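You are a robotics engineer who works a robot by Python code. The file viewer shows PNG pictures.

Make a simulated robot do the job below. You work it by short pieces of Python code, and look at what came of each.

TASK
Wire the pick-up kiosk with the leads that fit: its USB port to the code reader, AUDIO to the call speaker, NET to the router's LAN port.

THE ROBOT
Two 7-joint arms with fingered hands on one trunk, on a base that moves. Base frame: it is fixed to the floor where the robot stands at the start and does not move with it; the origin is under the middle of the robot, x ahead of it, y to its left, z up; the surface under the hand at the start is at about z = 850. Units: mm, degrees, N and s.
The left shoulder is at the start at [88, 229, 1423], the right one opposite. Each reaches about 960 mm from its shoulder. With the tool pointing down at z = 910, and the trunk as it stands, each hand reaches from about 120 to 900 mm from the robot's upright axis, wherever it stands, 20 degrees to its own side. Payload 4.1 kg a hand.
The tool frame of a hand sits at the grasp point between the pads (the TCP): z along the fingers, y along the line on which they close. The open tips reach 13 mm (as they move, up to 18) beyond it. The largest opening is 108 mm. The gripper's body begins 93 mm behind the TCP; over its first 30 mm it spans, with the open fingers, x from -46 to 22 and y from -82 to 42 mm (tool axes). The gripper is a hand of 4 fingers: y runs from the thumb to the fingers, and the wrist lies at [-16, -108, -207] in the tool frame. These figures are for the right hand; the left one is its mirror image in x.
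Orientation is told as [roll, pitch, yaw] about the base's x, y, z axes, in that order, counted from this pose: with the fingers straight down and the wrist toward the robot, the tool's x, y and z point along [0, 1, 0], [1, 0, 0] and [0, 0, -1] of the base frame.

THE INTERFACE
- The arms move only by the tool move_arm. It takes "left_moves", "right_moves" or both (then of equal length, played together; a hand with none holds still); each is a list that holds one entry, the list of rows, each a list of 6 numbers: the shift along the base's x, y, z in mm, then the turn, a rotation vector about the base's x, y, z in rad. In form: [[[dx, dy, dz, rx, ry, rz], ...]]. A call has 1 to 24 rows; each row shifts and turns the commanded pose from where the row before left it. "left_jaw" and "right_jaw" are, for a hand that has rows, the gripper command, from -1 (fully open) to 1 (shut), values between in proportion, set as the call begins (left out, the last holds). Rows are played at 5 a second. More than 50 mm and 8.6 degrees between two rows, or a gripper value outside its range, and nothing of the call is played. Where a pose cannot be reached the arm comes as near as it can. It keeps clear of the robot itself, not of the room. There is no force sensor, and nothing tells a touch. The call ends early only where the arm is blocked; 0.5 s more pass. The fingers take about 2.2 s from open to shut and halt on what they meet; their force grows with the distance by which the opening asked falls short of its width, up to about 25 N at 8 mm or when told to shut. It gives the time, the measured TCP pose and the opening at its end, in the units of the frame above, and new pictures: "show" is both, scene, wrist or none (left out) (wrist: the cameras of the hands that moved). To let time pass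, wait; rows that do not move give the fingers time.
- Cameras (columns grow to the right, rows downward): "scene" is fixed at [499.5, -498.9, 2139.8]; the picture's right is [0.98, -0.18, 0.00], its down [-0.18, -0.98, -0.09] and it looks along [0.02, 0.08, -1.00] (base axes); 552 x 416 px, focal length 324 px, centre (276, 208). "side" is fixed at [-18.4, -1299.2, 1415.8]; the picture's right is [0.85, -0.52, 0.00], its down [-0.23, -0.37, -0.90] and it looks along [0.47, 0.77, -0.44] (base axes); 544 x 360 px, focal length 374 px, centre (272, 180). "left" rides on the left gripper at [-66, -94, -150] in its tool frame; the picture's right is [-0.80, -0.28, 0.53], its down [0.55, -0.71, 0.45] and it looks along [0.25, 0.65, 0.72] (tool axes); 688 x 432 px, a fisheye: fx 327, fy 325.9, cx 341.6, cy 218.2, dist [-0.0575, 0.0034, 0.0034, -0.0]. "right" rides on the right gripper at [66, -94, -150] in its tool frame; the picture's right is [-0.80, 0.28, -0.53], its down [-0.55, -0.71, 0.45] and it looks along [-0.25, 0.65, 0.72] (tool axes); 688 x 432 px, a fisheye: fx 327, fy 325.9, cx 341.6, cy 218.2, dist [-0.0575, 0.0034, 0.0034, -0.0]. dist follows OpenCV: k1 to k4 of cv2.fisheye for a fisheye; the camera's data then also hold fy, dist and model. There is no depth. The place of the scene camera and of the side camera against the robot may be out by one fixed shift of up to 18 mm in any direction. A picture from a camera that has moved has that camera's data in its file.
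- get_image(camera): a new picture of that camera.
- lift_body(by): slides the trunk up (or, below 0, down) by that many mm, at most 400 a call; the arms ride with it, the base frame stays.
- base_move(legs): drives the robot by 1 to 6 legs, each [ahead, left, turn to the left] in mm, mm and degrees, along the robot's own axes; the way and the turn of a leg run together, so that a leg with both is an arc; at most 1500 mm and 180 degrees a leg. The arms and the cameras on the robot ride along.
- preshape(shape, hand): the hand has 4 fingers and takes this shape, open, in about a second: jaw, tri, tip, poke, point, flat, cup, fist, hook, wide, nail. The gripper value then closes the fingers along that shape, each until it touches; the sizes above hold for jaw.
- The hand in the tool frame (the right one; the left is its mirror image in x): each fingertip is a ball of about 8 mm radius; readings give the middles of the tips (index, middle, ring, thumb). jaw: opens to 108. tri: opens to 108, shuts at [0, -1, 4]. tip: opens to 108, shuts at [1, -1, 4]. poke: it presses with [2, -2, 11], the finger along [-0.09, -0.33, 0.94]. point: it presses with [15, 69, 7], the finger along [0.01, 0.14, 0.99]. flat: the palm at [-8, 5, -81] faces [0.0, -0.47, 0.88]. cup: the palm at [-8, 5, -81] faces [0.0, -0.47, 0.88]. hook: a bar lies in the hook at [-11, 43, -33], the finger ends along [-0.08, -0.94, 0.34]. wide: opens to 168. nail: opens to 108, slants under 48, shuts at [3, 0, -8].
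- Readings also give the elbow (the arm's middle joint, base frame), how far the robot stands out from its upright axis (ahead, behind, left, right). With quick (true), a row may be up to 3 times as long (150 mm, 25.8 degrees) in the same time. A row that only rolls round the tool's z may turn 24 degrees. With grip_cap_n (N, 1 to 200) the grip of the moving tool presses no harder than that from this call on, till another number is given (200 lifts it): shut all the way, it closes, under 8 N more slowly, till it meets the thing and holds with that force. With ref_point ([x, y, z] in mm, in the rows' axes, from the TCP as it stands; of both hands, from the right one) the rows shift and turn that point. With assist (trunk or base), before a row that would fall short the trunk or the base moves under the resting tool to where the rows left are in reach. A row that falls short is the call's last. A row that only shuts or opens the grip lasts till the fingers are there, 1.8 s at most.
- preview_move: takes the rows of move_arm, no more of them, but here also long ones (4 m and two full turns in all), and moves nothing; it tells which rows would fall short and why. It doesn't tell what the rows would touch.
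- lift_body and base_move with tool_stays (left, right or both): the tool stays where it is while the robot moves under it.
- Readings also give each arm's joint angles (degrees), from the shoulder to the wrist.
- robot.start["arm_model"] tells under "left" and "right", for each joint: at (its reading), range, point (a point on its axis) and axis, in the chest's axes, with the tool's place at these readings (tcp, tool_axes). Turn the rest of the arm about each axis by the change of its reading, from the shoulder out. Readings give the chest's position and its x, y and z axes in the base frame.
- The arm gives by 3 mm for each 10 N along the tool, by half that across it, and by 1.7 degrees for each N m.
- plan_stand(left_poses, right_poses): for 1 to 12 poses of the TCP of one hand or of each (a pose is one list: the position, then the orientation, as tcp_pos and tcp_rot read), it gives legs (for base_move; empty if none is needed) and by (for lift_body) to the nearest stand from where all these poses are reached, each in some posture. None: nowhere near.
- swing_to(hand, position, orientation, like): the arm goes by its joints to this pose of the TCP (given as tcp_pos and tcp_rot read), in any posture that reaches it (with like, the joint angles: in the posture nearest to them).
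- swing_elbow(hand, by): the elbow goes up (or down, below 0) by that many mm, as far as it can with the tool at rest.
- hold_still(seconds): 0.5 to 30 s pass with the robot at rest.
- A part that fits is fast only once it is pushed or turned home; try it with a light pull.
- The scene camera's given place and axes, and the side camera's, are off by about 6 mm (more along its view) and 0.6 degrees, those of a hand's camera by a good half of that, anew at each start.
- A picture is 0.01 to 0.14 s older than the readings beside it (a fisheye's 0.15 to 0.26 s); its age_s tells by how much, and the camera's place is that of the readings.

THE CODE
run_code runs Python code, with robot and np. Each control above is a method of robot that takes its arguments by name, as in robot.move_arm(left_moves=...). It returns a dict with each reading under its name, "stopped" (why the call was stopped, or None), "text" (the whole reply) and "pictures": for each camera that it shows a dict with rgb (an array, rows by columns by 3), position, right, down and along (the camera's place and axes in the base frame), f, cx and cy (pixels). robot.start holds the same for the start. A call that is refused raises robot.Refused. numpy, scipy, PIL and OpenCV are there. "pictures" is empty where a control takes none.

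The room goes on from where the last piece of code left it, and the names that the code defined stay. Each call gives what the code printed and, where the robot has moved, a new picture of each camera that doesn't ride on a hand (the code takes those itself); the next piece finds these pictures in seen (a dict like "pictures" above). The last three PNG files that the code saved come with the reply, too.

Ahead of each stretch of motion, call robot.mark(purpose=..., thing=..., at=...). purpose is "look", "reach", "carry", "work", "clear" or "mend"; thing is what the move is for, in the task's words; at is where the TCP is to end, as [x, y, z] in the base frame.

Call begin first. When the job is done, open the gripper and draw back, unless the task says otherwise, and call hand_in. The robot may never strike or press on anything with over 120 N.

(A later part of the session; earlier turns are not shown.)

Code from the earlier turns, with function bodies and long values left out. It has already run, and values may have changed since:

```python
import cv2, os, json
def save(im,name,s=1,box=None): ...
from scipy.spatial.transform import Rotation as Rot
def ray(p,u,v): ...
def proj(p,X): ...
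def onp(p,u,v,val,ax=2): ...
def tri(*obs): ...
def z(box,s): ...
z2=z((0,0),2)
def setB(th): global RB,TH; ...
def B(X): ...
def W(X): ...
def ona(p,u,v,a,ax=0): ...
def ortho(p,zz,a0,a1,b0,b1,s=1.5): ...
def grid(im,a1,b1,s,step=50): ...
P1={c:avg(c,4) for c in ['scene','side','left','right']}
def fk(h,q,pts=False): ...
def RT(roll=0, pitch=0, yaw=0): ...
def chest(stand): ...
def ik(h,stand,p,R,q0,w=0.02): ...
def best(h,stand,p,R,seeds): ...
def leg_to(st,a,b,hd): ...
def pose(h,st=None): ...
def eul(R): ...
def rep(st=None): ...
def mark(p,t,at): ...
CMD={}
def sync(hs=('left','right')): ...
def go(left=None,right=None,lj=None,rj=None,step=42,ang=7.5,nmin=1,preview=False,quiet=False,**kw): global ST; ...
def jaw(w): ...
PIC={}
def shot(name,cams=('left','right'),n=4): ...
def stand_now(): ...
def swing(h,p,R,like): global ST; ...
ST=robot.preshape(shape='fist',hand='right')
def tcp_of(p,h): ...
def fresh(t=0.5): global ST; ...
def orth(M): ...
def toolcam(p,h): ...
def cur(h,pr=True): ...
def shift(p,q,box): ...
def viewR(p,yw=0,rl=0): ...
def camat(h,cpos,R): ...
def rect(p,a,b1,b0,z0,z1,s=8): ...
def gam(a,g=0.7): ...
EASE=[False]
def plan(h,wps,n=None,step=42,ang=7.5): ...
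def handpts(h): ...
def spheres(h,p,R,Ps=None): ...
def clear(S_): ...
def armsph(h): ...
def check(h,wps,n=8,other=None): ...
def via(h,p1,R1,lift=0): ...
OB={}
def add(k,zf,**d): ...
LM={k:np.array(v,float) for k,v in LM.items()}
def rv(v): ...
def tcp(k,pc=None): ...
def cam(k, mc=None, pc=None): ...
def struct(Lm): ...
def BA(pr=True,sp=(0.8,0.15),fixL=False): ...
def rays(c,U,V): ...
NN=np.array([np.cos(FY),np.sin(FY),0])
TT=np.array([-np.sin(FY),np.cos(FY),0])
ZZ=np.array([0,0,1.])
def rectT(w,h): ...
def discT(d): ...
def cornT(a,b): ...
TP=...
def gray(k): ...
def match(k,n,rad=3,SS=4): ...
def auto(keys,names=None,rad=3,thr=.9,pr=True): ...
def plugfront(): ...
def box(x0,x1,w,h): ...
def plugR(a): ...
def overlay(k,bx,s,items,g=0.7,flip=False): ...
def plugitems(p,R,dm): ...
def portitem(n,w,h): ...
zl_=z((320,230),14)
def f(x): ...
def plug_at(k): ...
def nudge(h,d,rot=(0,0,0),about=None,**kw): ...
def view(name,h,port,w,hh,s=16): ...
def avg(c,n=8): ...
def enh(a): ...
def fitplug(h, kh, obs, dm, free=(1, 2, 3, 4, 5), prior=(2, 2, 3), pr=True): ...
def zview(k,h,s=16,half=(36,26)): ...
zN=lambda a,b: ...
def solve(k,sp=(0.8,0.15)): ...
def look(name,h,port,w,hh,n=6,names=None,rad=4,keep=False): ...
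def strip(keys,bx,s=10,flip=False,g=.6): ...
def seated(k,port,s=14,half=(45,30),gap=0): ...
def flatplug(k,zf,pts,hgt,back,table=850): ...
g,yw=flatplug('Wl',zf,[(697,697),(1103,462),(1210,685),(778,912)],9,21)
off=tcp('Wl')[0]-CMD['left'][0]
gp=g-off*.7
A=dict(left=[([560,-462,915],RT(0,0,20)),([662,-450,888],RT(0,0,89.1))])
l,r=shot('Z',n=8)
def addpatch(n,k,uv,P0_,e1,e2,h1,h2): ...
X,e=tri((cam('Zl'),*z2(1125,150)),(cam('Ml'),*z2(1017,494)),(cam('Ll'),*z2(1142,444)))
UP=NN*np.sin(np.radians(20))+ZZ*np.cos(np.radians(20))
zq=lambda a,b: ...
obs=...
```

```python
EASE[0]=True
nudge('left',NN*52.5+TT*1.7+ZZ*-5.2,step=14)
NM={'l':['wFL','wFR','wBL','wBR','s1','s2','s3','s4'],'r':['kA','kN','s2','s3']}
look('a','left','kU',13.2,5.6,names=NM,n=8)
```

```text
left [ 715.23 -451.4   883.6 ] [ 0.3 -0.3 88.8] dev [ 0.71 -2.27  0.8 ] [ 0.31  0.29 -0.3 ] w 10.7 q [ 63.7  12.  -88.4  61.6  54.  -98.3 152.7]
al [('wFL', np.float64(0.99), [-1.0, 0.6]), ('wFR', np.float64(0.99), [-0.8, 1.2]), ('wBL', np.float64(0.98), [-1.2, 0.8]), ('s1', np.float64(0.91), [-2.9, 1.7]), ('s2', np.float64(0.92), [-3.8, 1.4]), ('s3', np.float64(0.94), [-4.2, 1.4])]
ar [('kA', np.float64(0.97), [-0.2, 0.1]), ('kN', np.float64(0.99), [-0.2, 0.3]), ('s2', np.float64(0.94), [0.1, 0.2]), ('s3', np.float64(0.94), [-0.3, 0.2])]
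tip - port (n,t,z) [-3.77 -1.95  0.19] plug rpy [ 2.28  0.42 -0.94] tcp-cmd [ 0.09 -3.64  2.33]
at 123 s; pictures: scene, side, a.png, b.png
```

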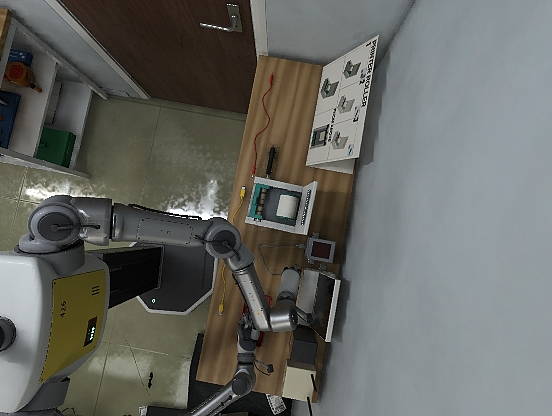

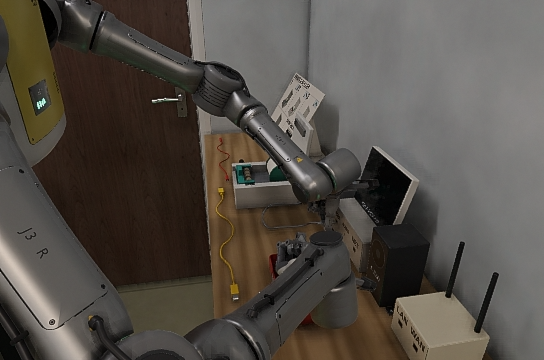

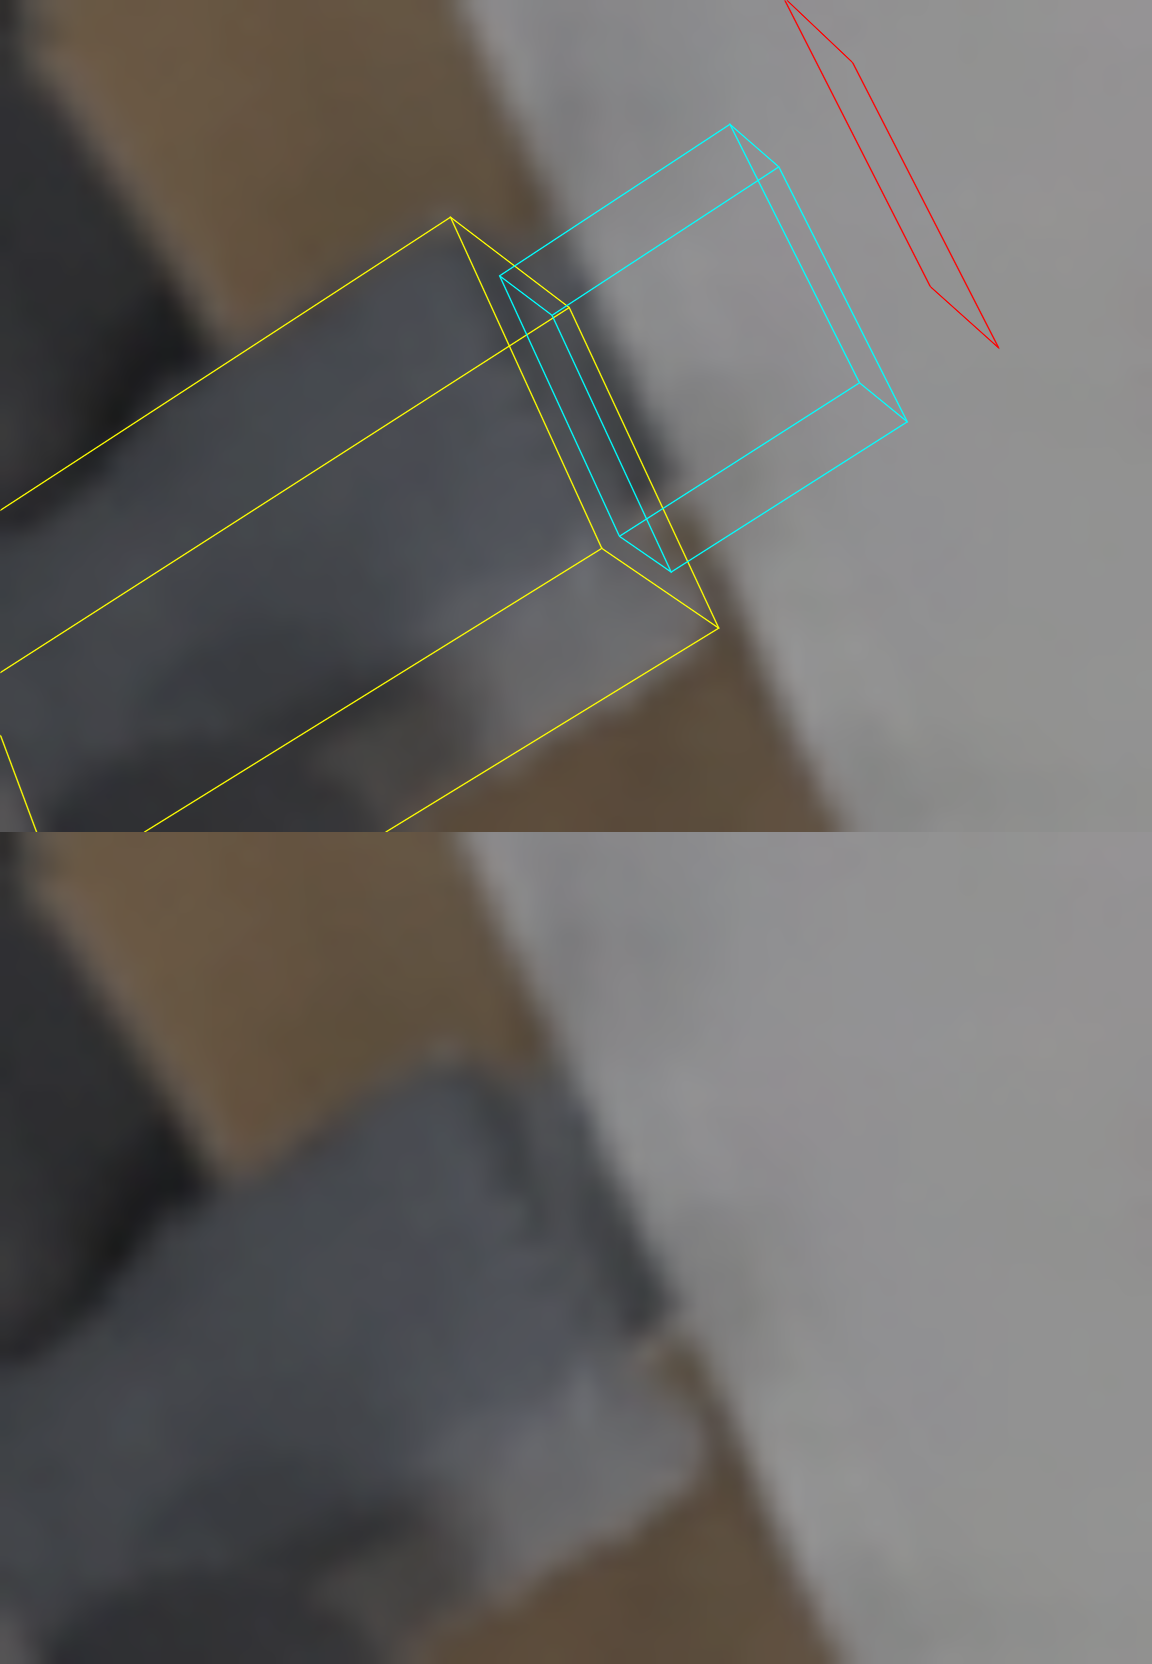

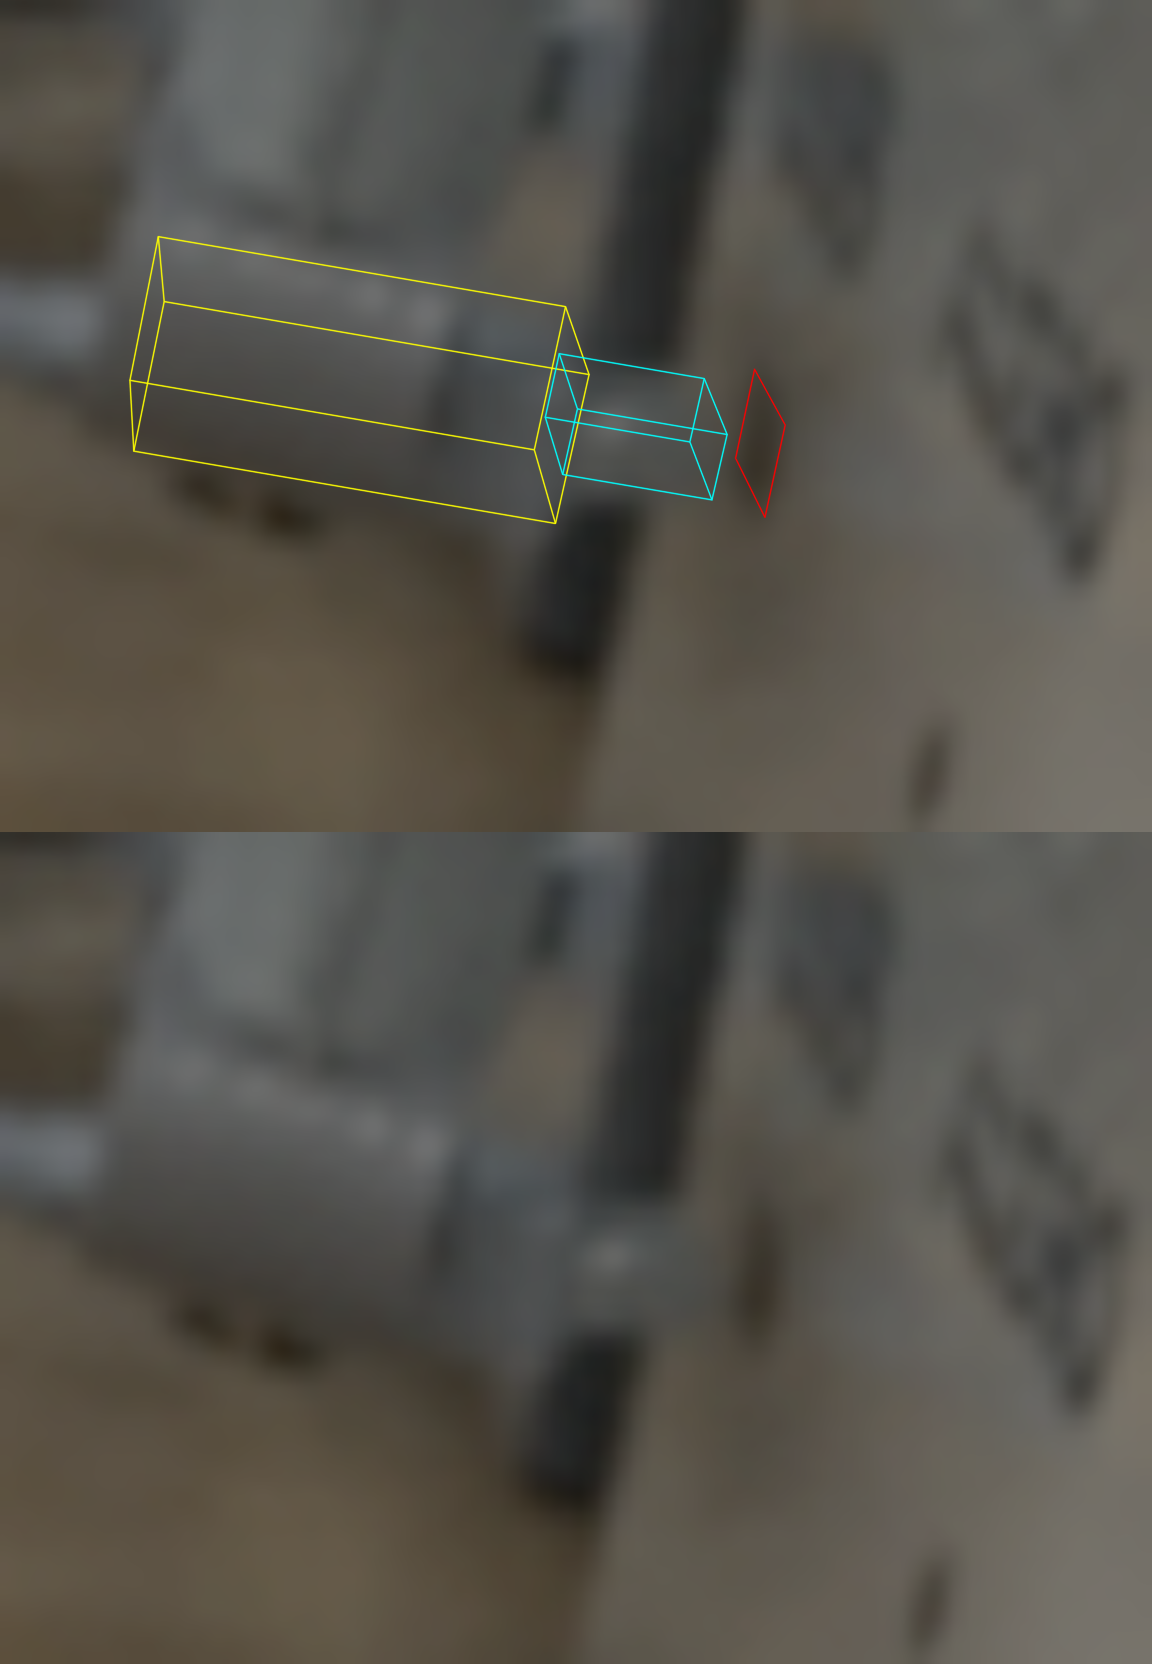

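```python
auto(['al'],NM['l'],3);auto(['ar'],NM['r']+['kU'],3)
za_=zview('ar','left');BA(False)
obs2=obs+[('ar',za_,('t',0,1,1),('t',1,1,1),[(630,372)],.3),('ar',za_,('t',0,-1,-1),('t',1,-1,-1),[(610,505)],.3),('ar',za_,('b',0,1,1),('b',-1,1,1),[(510,315)],.4)]
fitplug('left','al',obs2,[26.5,14.3,9.05,9.5,11.35,4.0],free=(3,),prior=(2,2,3))
view('a','left','kU',13.2,5.6);os.remove('a.png')
```

```text
al [('wFL', np.float64(0.99), [-0.1, -0.3]), ('wFR', np.float64(0.99), [0.2, 0.2]), ('wBL', np.float64(0.98), [-0.0, -0.0]), ('s1', np.float64(0.94), [0.1, -0.0]), ('s2', np.float64(0.95), [-0.4, -0.2]), ('s3', np.float64(0.96), [0.1, 0.0])]
ar [('kA', np.float64(0.97), [-0.0, -0.2]), ('kN', np.float64(0.99), [0.0, 0.0]), ('s2', np.float64(0.94), [0.2, 0.0]), ('s3', np.float64(0.94), [-0.2, 0.0]), ('kU', np.float64(0.94), [0.1, -0.4])]
p [-20.99   1.44  -3.68] ang [2.63 0.67 0.7 ] dims [26.5  14.3   9.05  9.66 11.35  4.  ] sd [0.14 0.12 0.15 0.77 0.93 0.68] res [ 2.5  0.8  0.1  0.  -0.5 -0.7  0.2  1.3 -0.2 -0.9 -0.2  0.4  0.8  0.7  0.3  0.6  1.4 -0.6 -0.6  0.2  0.2  0.   1.2  0.9 -0.5 -0.8  2.3 -1.4  1.3
  0.3  0.2  0.3]
tip - port (n,t,z) [-3.91 -1.54 -0.41] plug rpy [ 2.74  0.95 -0.64] tcp-cmd [-0.06 -3.45  2.1 ]
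at 123 s; pictures: b.png
```

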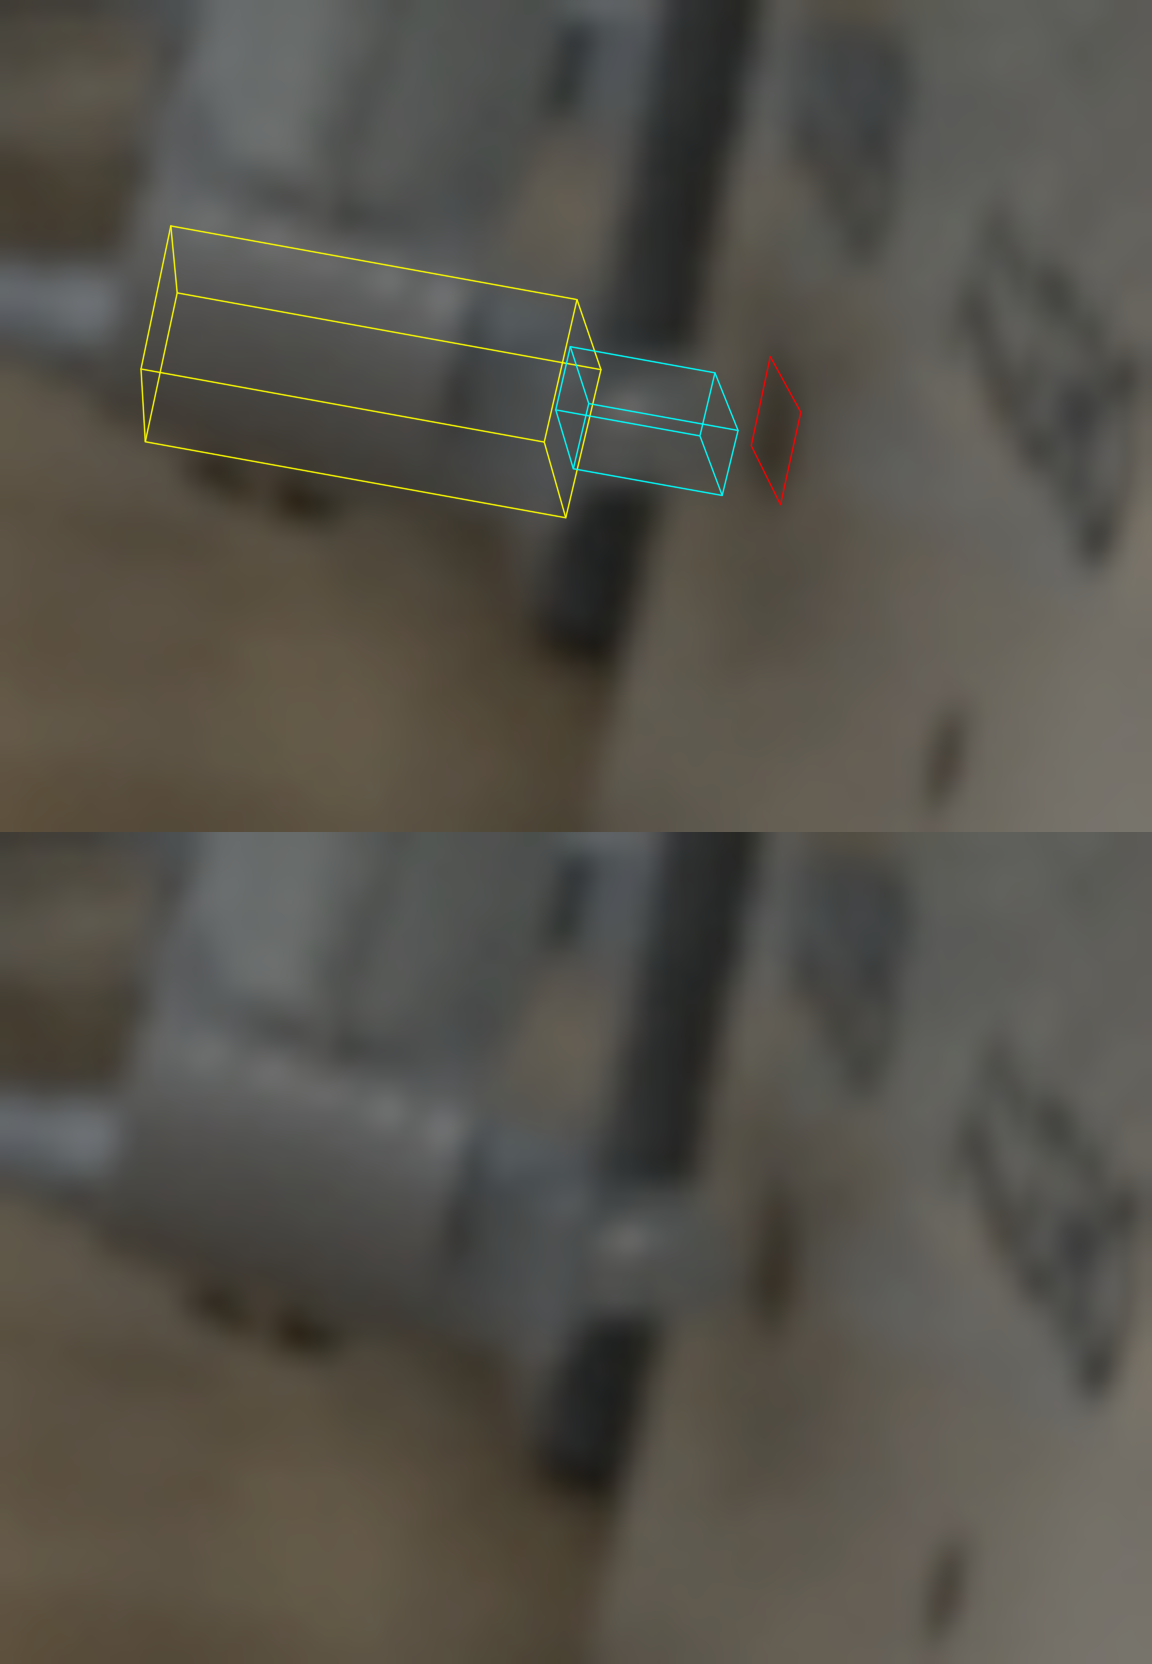

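```python
mark('work','USB lead into the kiosk',CMD['left'][0]+NN*14)
EASE[0]=False
p0=CMD['left'][0]+TT*1.5+ZZ*.6
go(left=[(p0+NN*1.5,None),(p0+NN*8,None)],step=2.2);print(ST['left_fingertips'])
look('b','left','kU',13.2,5.6,names=NM);os.remove('a.png')
```

```text
left [ 720.44 -450.22  885.6 ] [ 0.4 -0.4 88.7] dev [-2.1  -2.47  2.2 ] [ 0.41  0.39 -0.4 ] w 10.6 q [ 64.1  11.1 -88.4  58.8  54.2 -97.4 151. ]
[[-1.4, 13.0, -8.1], [9.1, -3.3, -63.1], [27.2, -4.0, -71.4], [-0.8, -13.1, -8.5]]
bl [('wFL', np.float64(0.99), [0.3, -1.7]), ('wFR', np.float64(0.92), [0.4, -2.0]), ('wBL', np.float64(0.97), [-0.3, -1.1]), ('s1', np.float64(0.9), [0.7, -3.3]), ('s2', np.float64(0.92), [0.5, -4.1])]
br [('kA', np.float64(0.97), [-0.5, -0.1]), ('kN', np.float64(0.99), [-0.6, -0.1]), ('s2', np.float64(0.95), [-0.3, -0.0]), ('s3', np.float64(0.92), [-0.7, -0.1])]
tip - port (n,t,z) [3.02 0.4  0.27] plug rpy [ 2.69  0.95 -0.65] tcp-cmd [-1.12 -2.98  2.19]
at 124 s; pictures: scene, side, b.png
```

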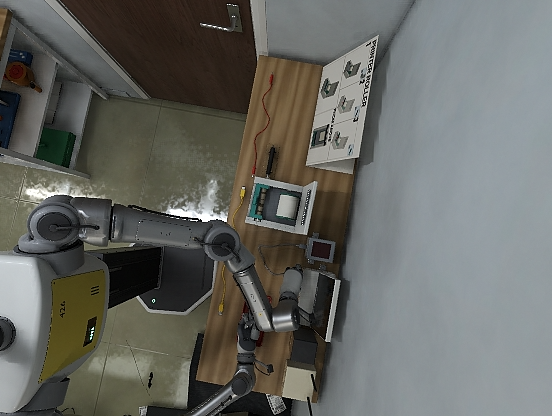

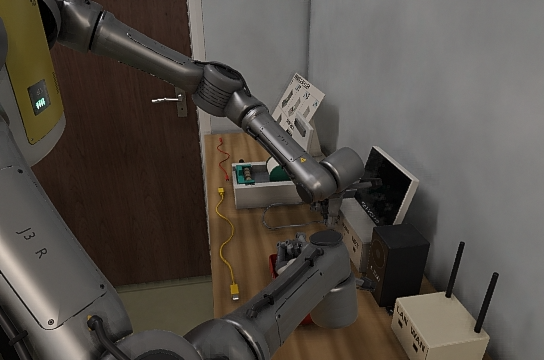

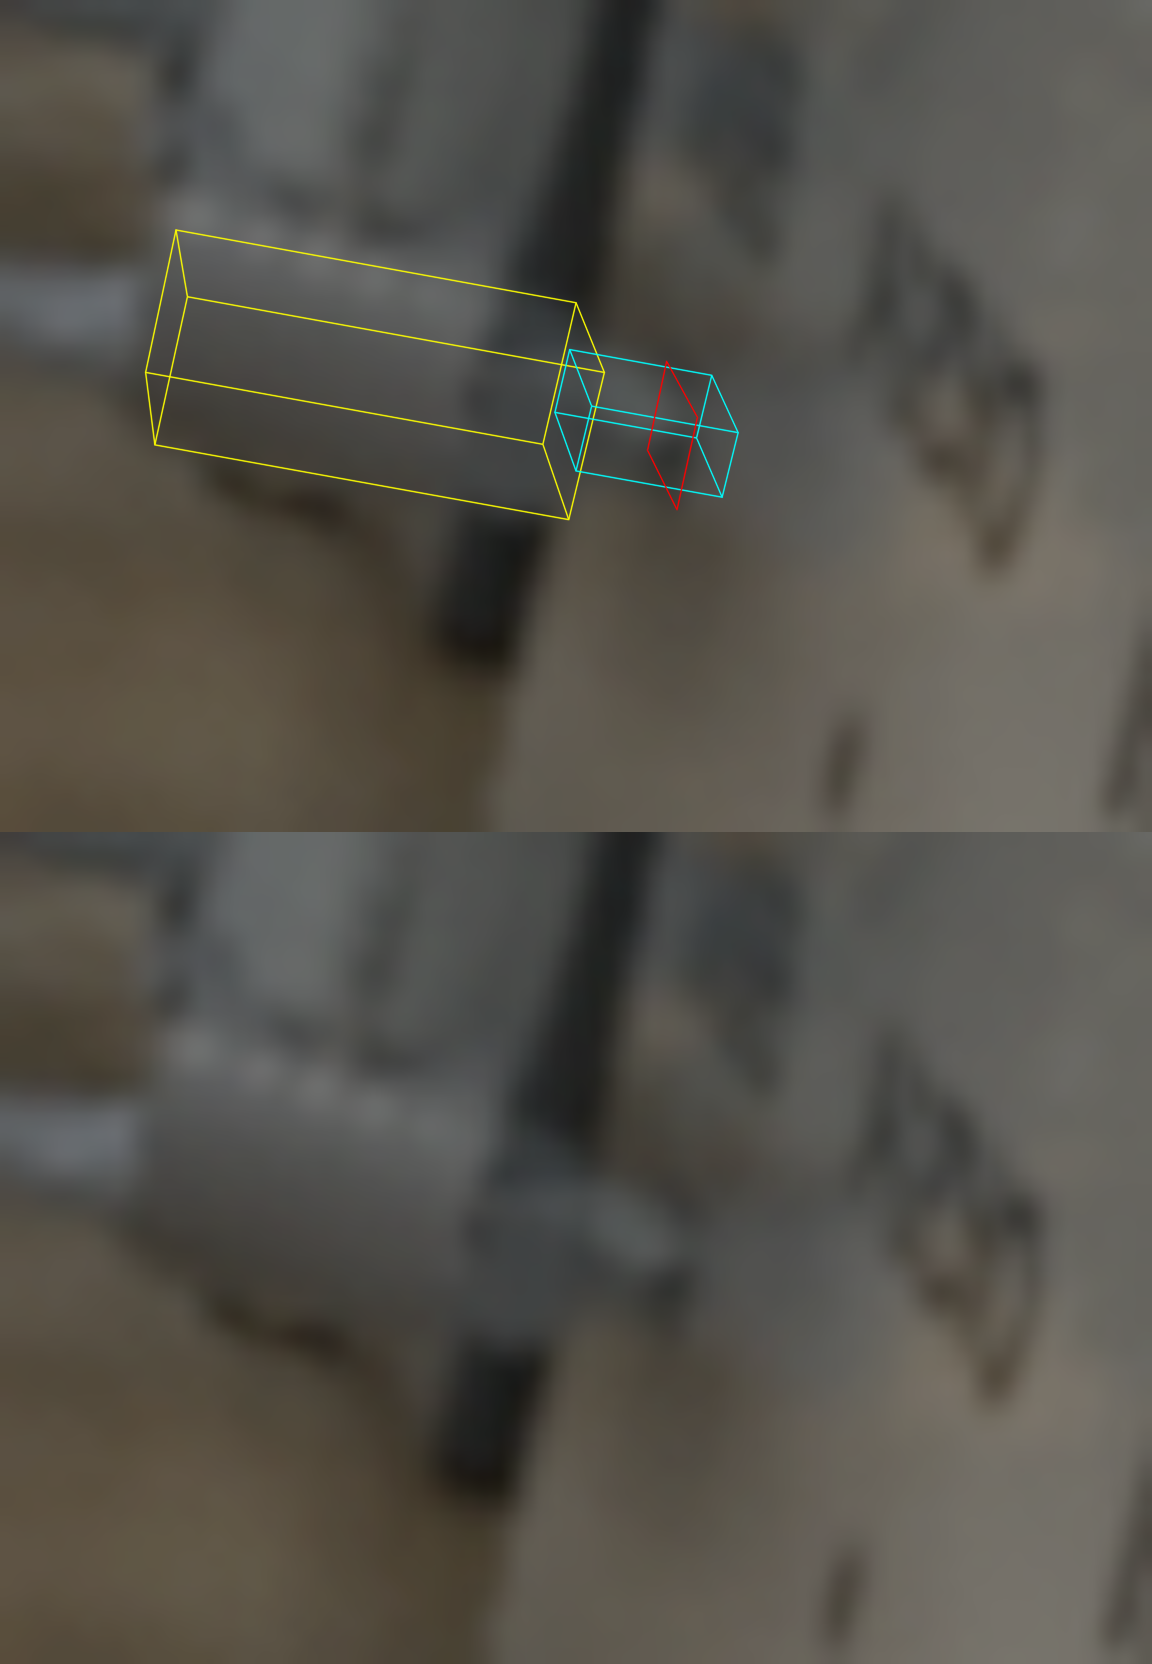

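```python
nudge('left',NN*10.8,step=2.2);print(ST['left_fingertips'])
look('c','left','kU',13.2,5.6,names=NM,rad=5);os.remove('a.png')
```

```text
left [ 728.05 -450.6   884.9 ] [ 0.4 -0.4 88.8] dev [-5.29 -2.68  1.5 ] [ 0.41  0.39 -0.3 ] w 10.9 q [ 64.5   9.3 -88.5  54.5  54.6 -96.  149. ]
[[-1.4, 13.0, -8.1], [9.1, -3.3, -63.1], [27.2, -4.0, -71.4], [-0.8, -13.1, -8.5]]
cl [('wFL', np.float64(0.99), [0.4, 0.7]), ('s3', np.float64(0.9), [0.4, 1.4])]
cr [('kA', np.float64(0.96), [-0.2, -0.1]), ('kN', np.float64(0.99), [0.0, 0.1]), ('s2', np.float64(0.95), [0.2, -0.2]), ('s3', np.float64(0.93), [-0.1, -0.2])]
tip - port (n,t,z) [10.5   0.28 -0.7 ] plug rpy [ 2.83  1.09 -0.45] tcp-cmd [-4.46 -3.14  1.29]
at 126 s; pictures: scene, side, b.png
```

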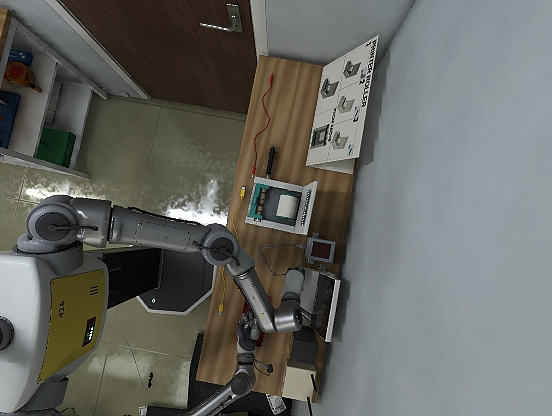

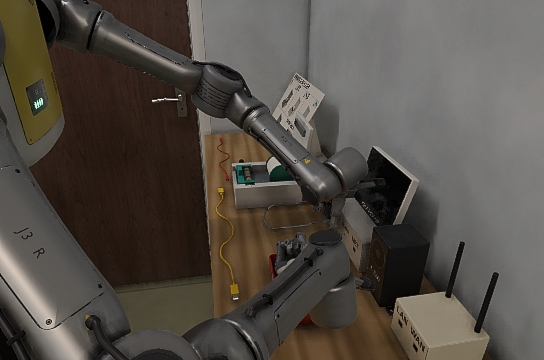

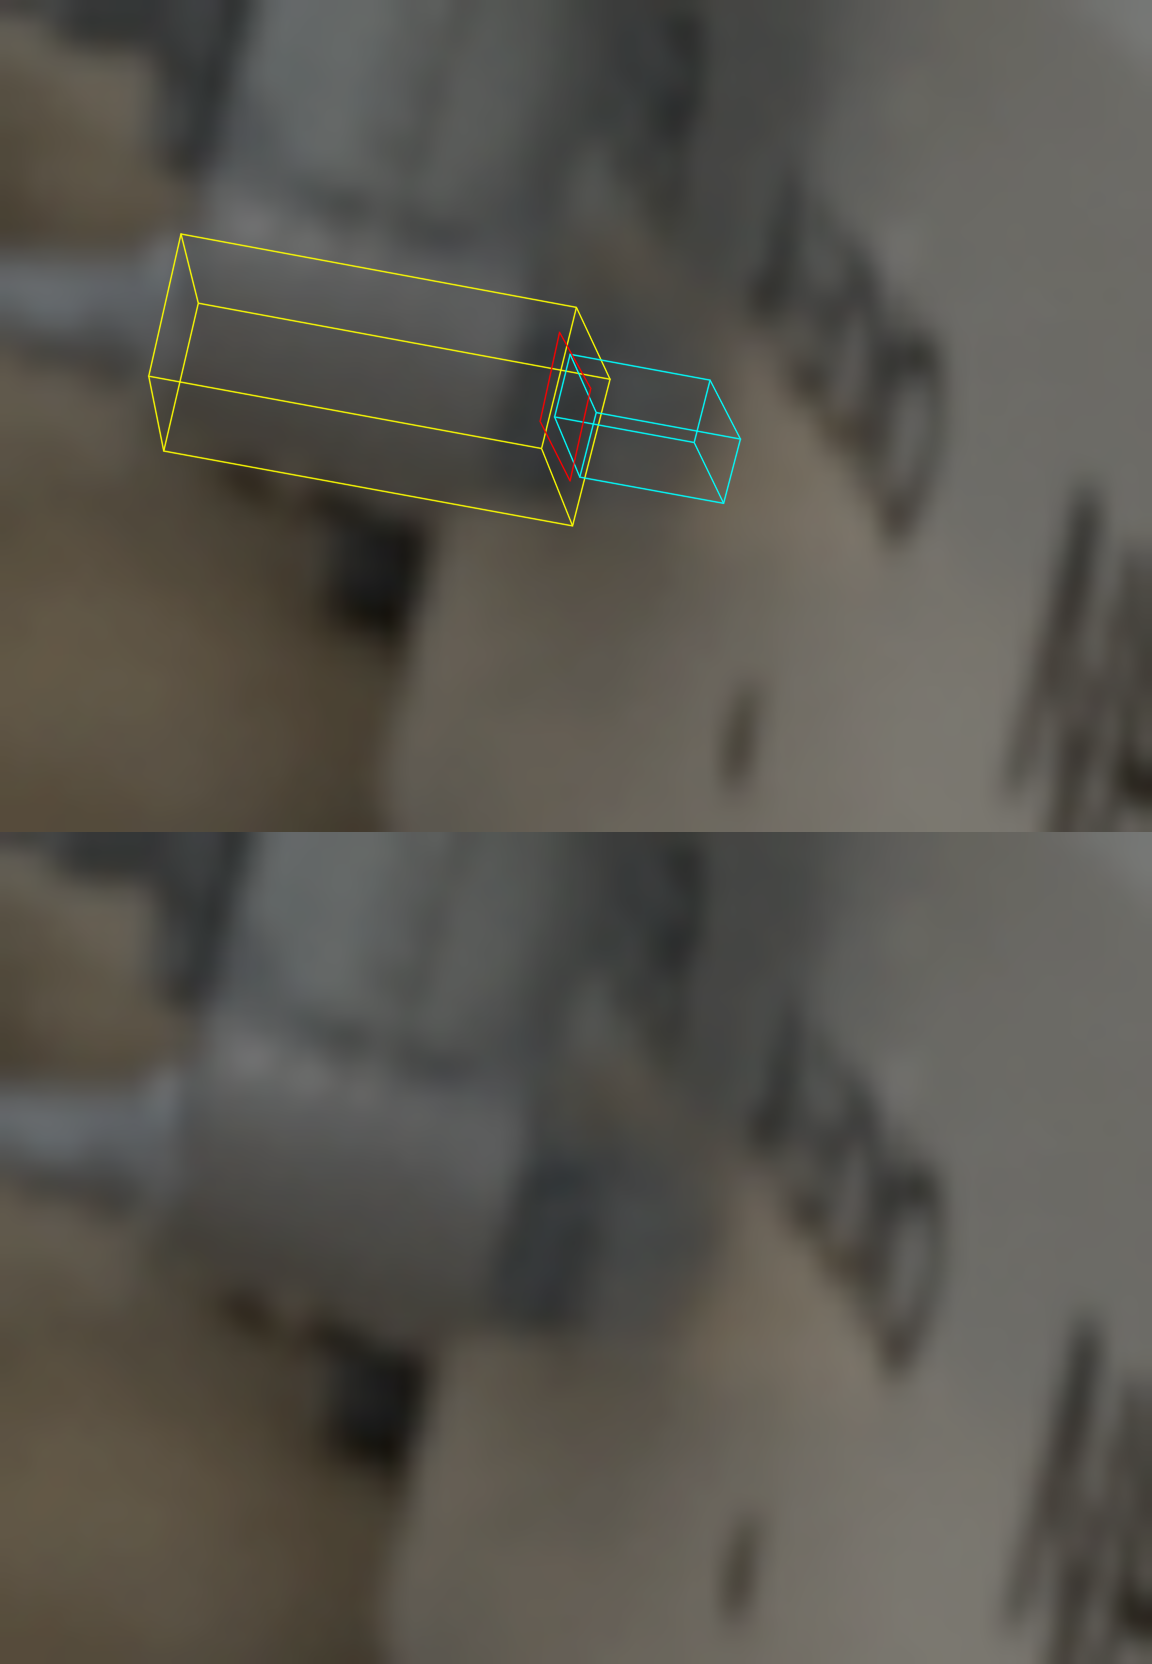

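```python
def release(h,thing,up,w=27,ease=4.2):
    nudge(h,-NN*ease,step=2.5,quiet=True)
    nudge(h,-NN*7,step=1.8,**{h[0]+'j':1.0},grip_cap_n=2,quiet=True)
    mark('clear',thing,up[-1][0])
    nudge(h,[0,0,0],**{h[0]+'j':jaw(w)},grip_cap_n=25,quiet=True)
    EASE[0]=True
    go(**{h:[(CMD[h][0]+[-5,0,25],None)]+up},step=22)
release('left','USB lead at the kiosk',[([665,-440,965],RT(0,0,75))])
l,r=shot('d',n=6);auto(['dl'],['wFL','wFR','wBL','wBR','s1','s2','s3','kA','kN'],5);auto(['dr'],NM['r'],4);solve('dl');solve('dr')
save(np.hstack([seated('dl','kU',9),seated('dr','kU',9)]),'c.png');save(l,'b.png',2)
res=[]
for a_,b_ in [(60,-700),(110,-680),(85,-700),(40,-750)]:
  for hd in [-15,-5,5]:
    for cz in [1250,1350]:
        sn=(a_,b_,hd,cz);o=[]
        for p in [[727,-512,885],[727,-574,885],[727,-686,885],[723,-796,885],[660,-686,890]]:
            q,e,m,Ps=ik('left',sn,p,RT(0,0,89),np.array([75,10,-100,60,70,-95,155.]),w=.005);o.append(round(m) if e<1 else -round(e))
        print(sn,o)
```

```text
left [ 664.64 -440.9   964.7 ] [ 0.2 -0.2 75. ] dev [-0.36 -0.9  -0.3 ] [0.24 0.14 0.  ] w 26.1 q [  65.6   26.5  -87.1   94.5   51.6 -107.2  154.1]
dl [('wFL', np.float64(0.99), [0.1, 1.3]), ('wFR', np.float64(1.0), [0.0, 1.3]), ('wBL', np.float64(0.99), [0.0, 1.5]), ('wBR', np.float64(1.0), [-0.2, 1.7]), ('s1', np.float64(0.98), [-0.8, 1.8]), ('s2', np.float64(0.99), [-0.9, 1.8]), ('s3', np.float64(0.99), [-1.4, 1.6]), ('kA', np.float64(0.96), [-0.9, 0.5]), ('kN', np.float64(0.98), [-1.4, -0.1])]
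dr [('kA', np.float64(0.97), [0.0, -0.7]), ('kN', np.float64(0.99), [0.2, -0.7]), ('s2', np.float64(0.95), [0.0, -0.7]), ('s3', np.float64(0.94), [-0.3, -0.6])]
(60, -700, -15, 1250) [1, 0, 0, 3, 0]
(60, -700, -15, 1350) [5, 2, 0, 4, -14]
(60, -700, -5, 1250) [6, 3, 5, 12, -16]
(60, -700, -5, 1350) [10, 7, 7, -6, 0]
(60, -700, 5, 1250) [12, 11, 14, -12, 0]
(60, -700, 5, 1350) [17, 15, 13, -32, 2]
(110, -680, -15, 1250) [-4, -11, 0, 0, -6]
(110, -680, -15, 1350) [0, 0, -4, 0, -38]
(110, -680, -5, 1250) [0, -2, -6, 3, 0]
(110, -680, -5, 1350) [1, 0, 0, 8, -20]
(110, -680, 5, 1250) [2, 1, 5, 4, -20]
(110, -680, 5, 1350) [7, 5, 8, -17, 0]
(85, -700, -15, 1250) [0, -1, 0, 0, -6]
(85, -700, -15, 1350) [2, 0, 0, 0, -26]
(85, -700, -5, 1250) [2, 0, 0, 6, 0]
(85, -700, -5, 1350) [6, 3, 2, 13, -8]
(85, -700, 5, 1250) [7, 6, 9, 2, -8]
(85, -700, 5, 1350) [12, 10, 13, -20, 0]
(40, -750, -15, 1250) [8, 3, 0, 3, -4]
(40, -750, -15, 1350) [12, 7, 3, 4, -1]
(40, -750, -5, 1250) [12, 8, 7, 12, 0]
(40, -750, -5, 1350) [16, 13, 11, 17, 0]
(40, -750, 5, 1250) [18, 15, 16, -4, 3]
(40, -750, 5, 1350) [23, 21, 20, -24, 5]
at 132 s; pictures: scene, side, c.png, b.png
```

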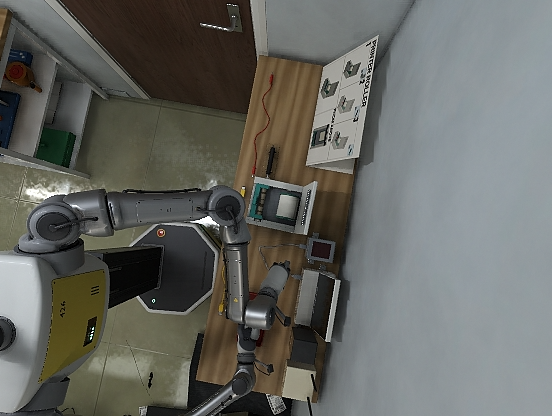

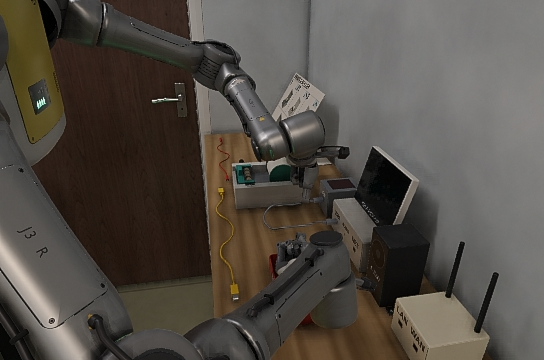

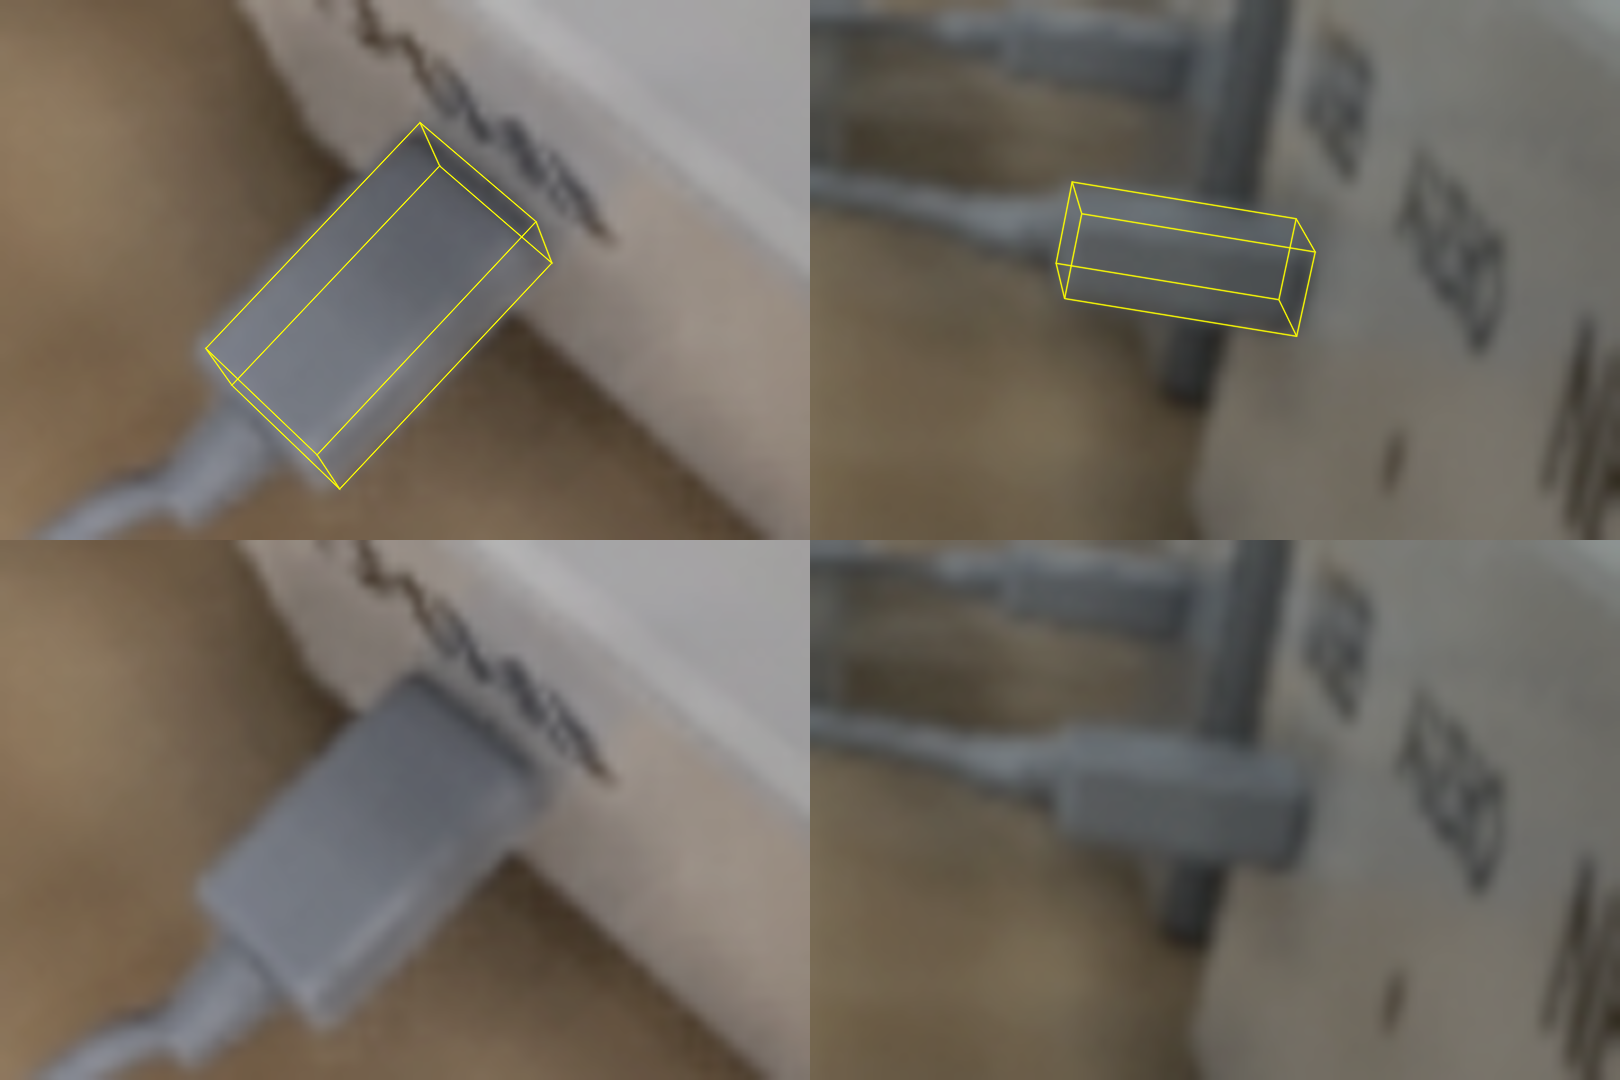

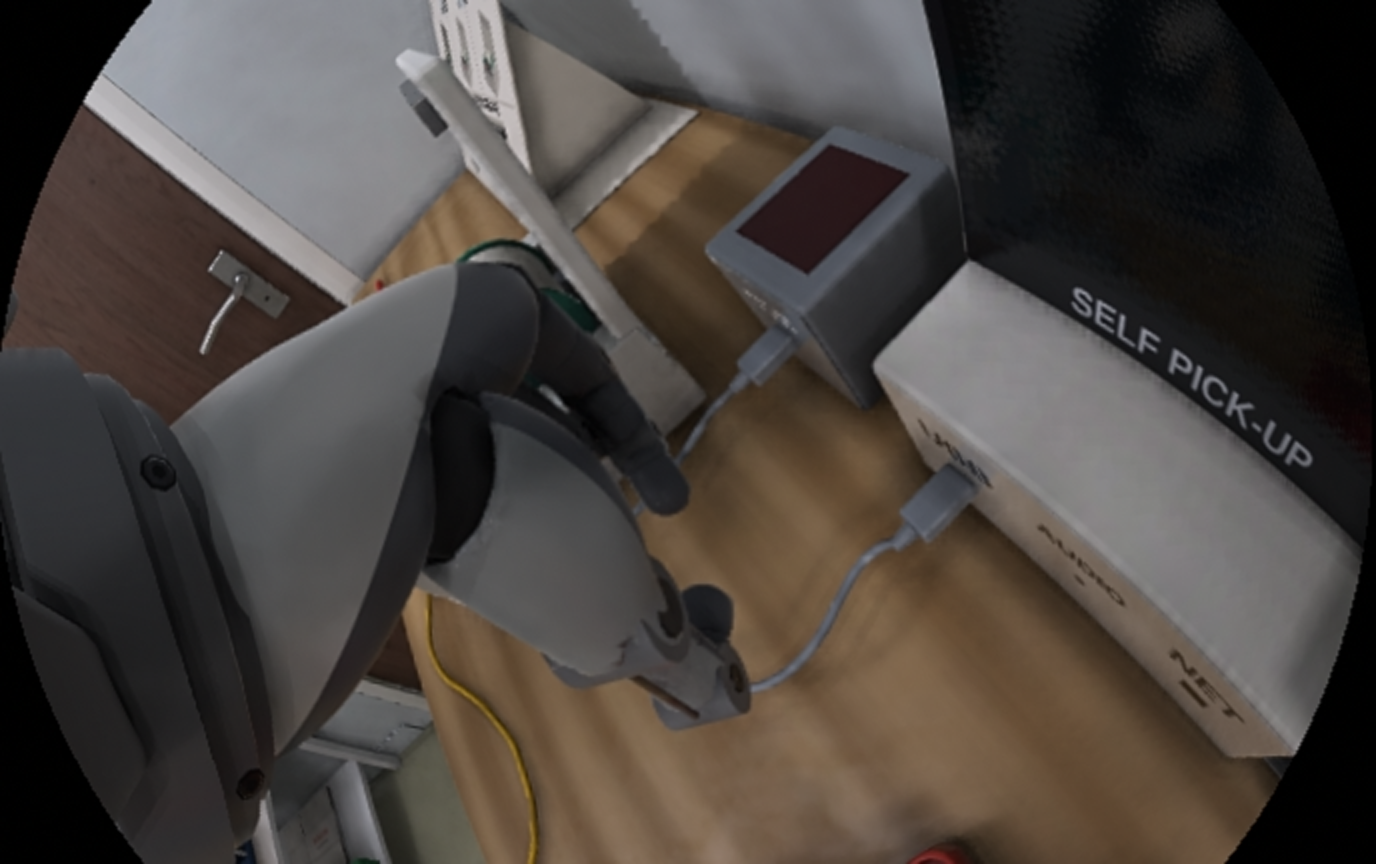

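```python
t,R=tcp('Ol');c=cam('Or')
for n,uv,yy in [('thumb base',(411,570),-40),('thumb mcp',(438,490),-45),('thumb ip',(452,440),-40),('palm',(420,650),-55),('wrist ring',(420,750),-75),('cam near',(303,790),-94),('cam bottom',(262,754),-94),('cam far',(237,805),-94),('ring low',(540,472),0)]:
    print(n,R.T@(onp(c,*z2(*uv),t[1]+yy,1)-t))
X,e=tri((PIC['2r'],*z2(263,798)),(P1['scene'],196,333));print('bag corner',B(X),e)
print('table leg',B(onp(PIC['2r'],*z2(262,694),0)))
print([onp(P1['scene'],*z((0,90),4)(*uv),200).round() for uv in [(928,335),(900,215),(768,125),(620,150),(560,400),(690,492),(835,478)]])
def RTt(yaw,tilt): return Rot.from_euler('z',yaw-90,degrees=True).as_matrix()@Rot.from_euler('y',-tilt,degrees=True).as_matrix()@RT(0,0,90)
for sn in [stand_now(),(40,-720,-5,1390),(40,-720,-5,1340),(20,-720,-8,1340),(40,-720,0,1340)]:
  for tl in [0,10]:
    o=[]
    for p in [[727,-512,885],[727,-574,885],[722,-686,885],[723,-796,885],[660,-686,890],[660,-790,890]]:
        q,e,m,Ps=ik('left',sn,p,RTt(89,tl),np.array([75,10,-100,60,70,-95,155.]),w=.005);o.append(round(m) if e<1 else -round(e))
    print(np.round(sn),tl,o)
save(gam(PIC['Or']['rgb'])[::-1,::-1],'a.png',6,(688-330,0,688-100,260))
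```

```text
thumb base [-25.42 -39.85 -83.92]
thumb mcp [-18.15 -44.89 -51.76]
thumb ip [-15.12 -39.91 -31.1 ]
palm [ -19.83  -54.88 -112.49]
wrist ring [ -19.17  -74.88 -145.79]
cam near [ -59.82  -93.64 -160.32]
cam bottom [ -73.82  -93.56 -149.87]
cam far [ -85.11  -93.49 -171.83]
ring low [ 29.16  -0.17 -33.63]
bag corner [  231.65 -1010.84   -49.06] [2.0, 2.0]
table leg [ 430.8  -897.51    0.  ]
[array([303., -79., 200.]), array([292., 112., 200.]), array([116., 288., 200.]), array([-114.,  290.,  200.]), array([-261.,  -77.,  200.]), array([ -89., -250.,  200.]), array([ 129., -268.,  200.])]
[  58. -593.    5. 1391.] 0 [21, -6, -41, -88, -12, -60]
[  58. -593.    5. 1391.] 10 [14, 13, -26, -76, 1, -49]
[  40 -720   -5 1390] 0 [19, 16, 16, -19, 1, 7]
[  40 -720   -5 1390] 10 [11, 9, 11, -3, 0, 6]
[  40 -720   -5 1340] 0 [13, 11, 9, -6, 0, 2]
[  40 -720   -5 1340] 10 [10, 8, 5, 13, -3, 0]
[  20 -720   -8 1340] 0 [15, 12, 11, -8, 0, 3]
[  20 -720   -8 1340] 10 [11, 9, 3, 14, 0, 0]
[  40 -720    0 1340] 0 [17, 14, 16, -19, 0, 8]
[  40 -720    0 1340] 10 [10, 8, 6, -3, 0, 1]
at 132 s; pictures: a.png
```

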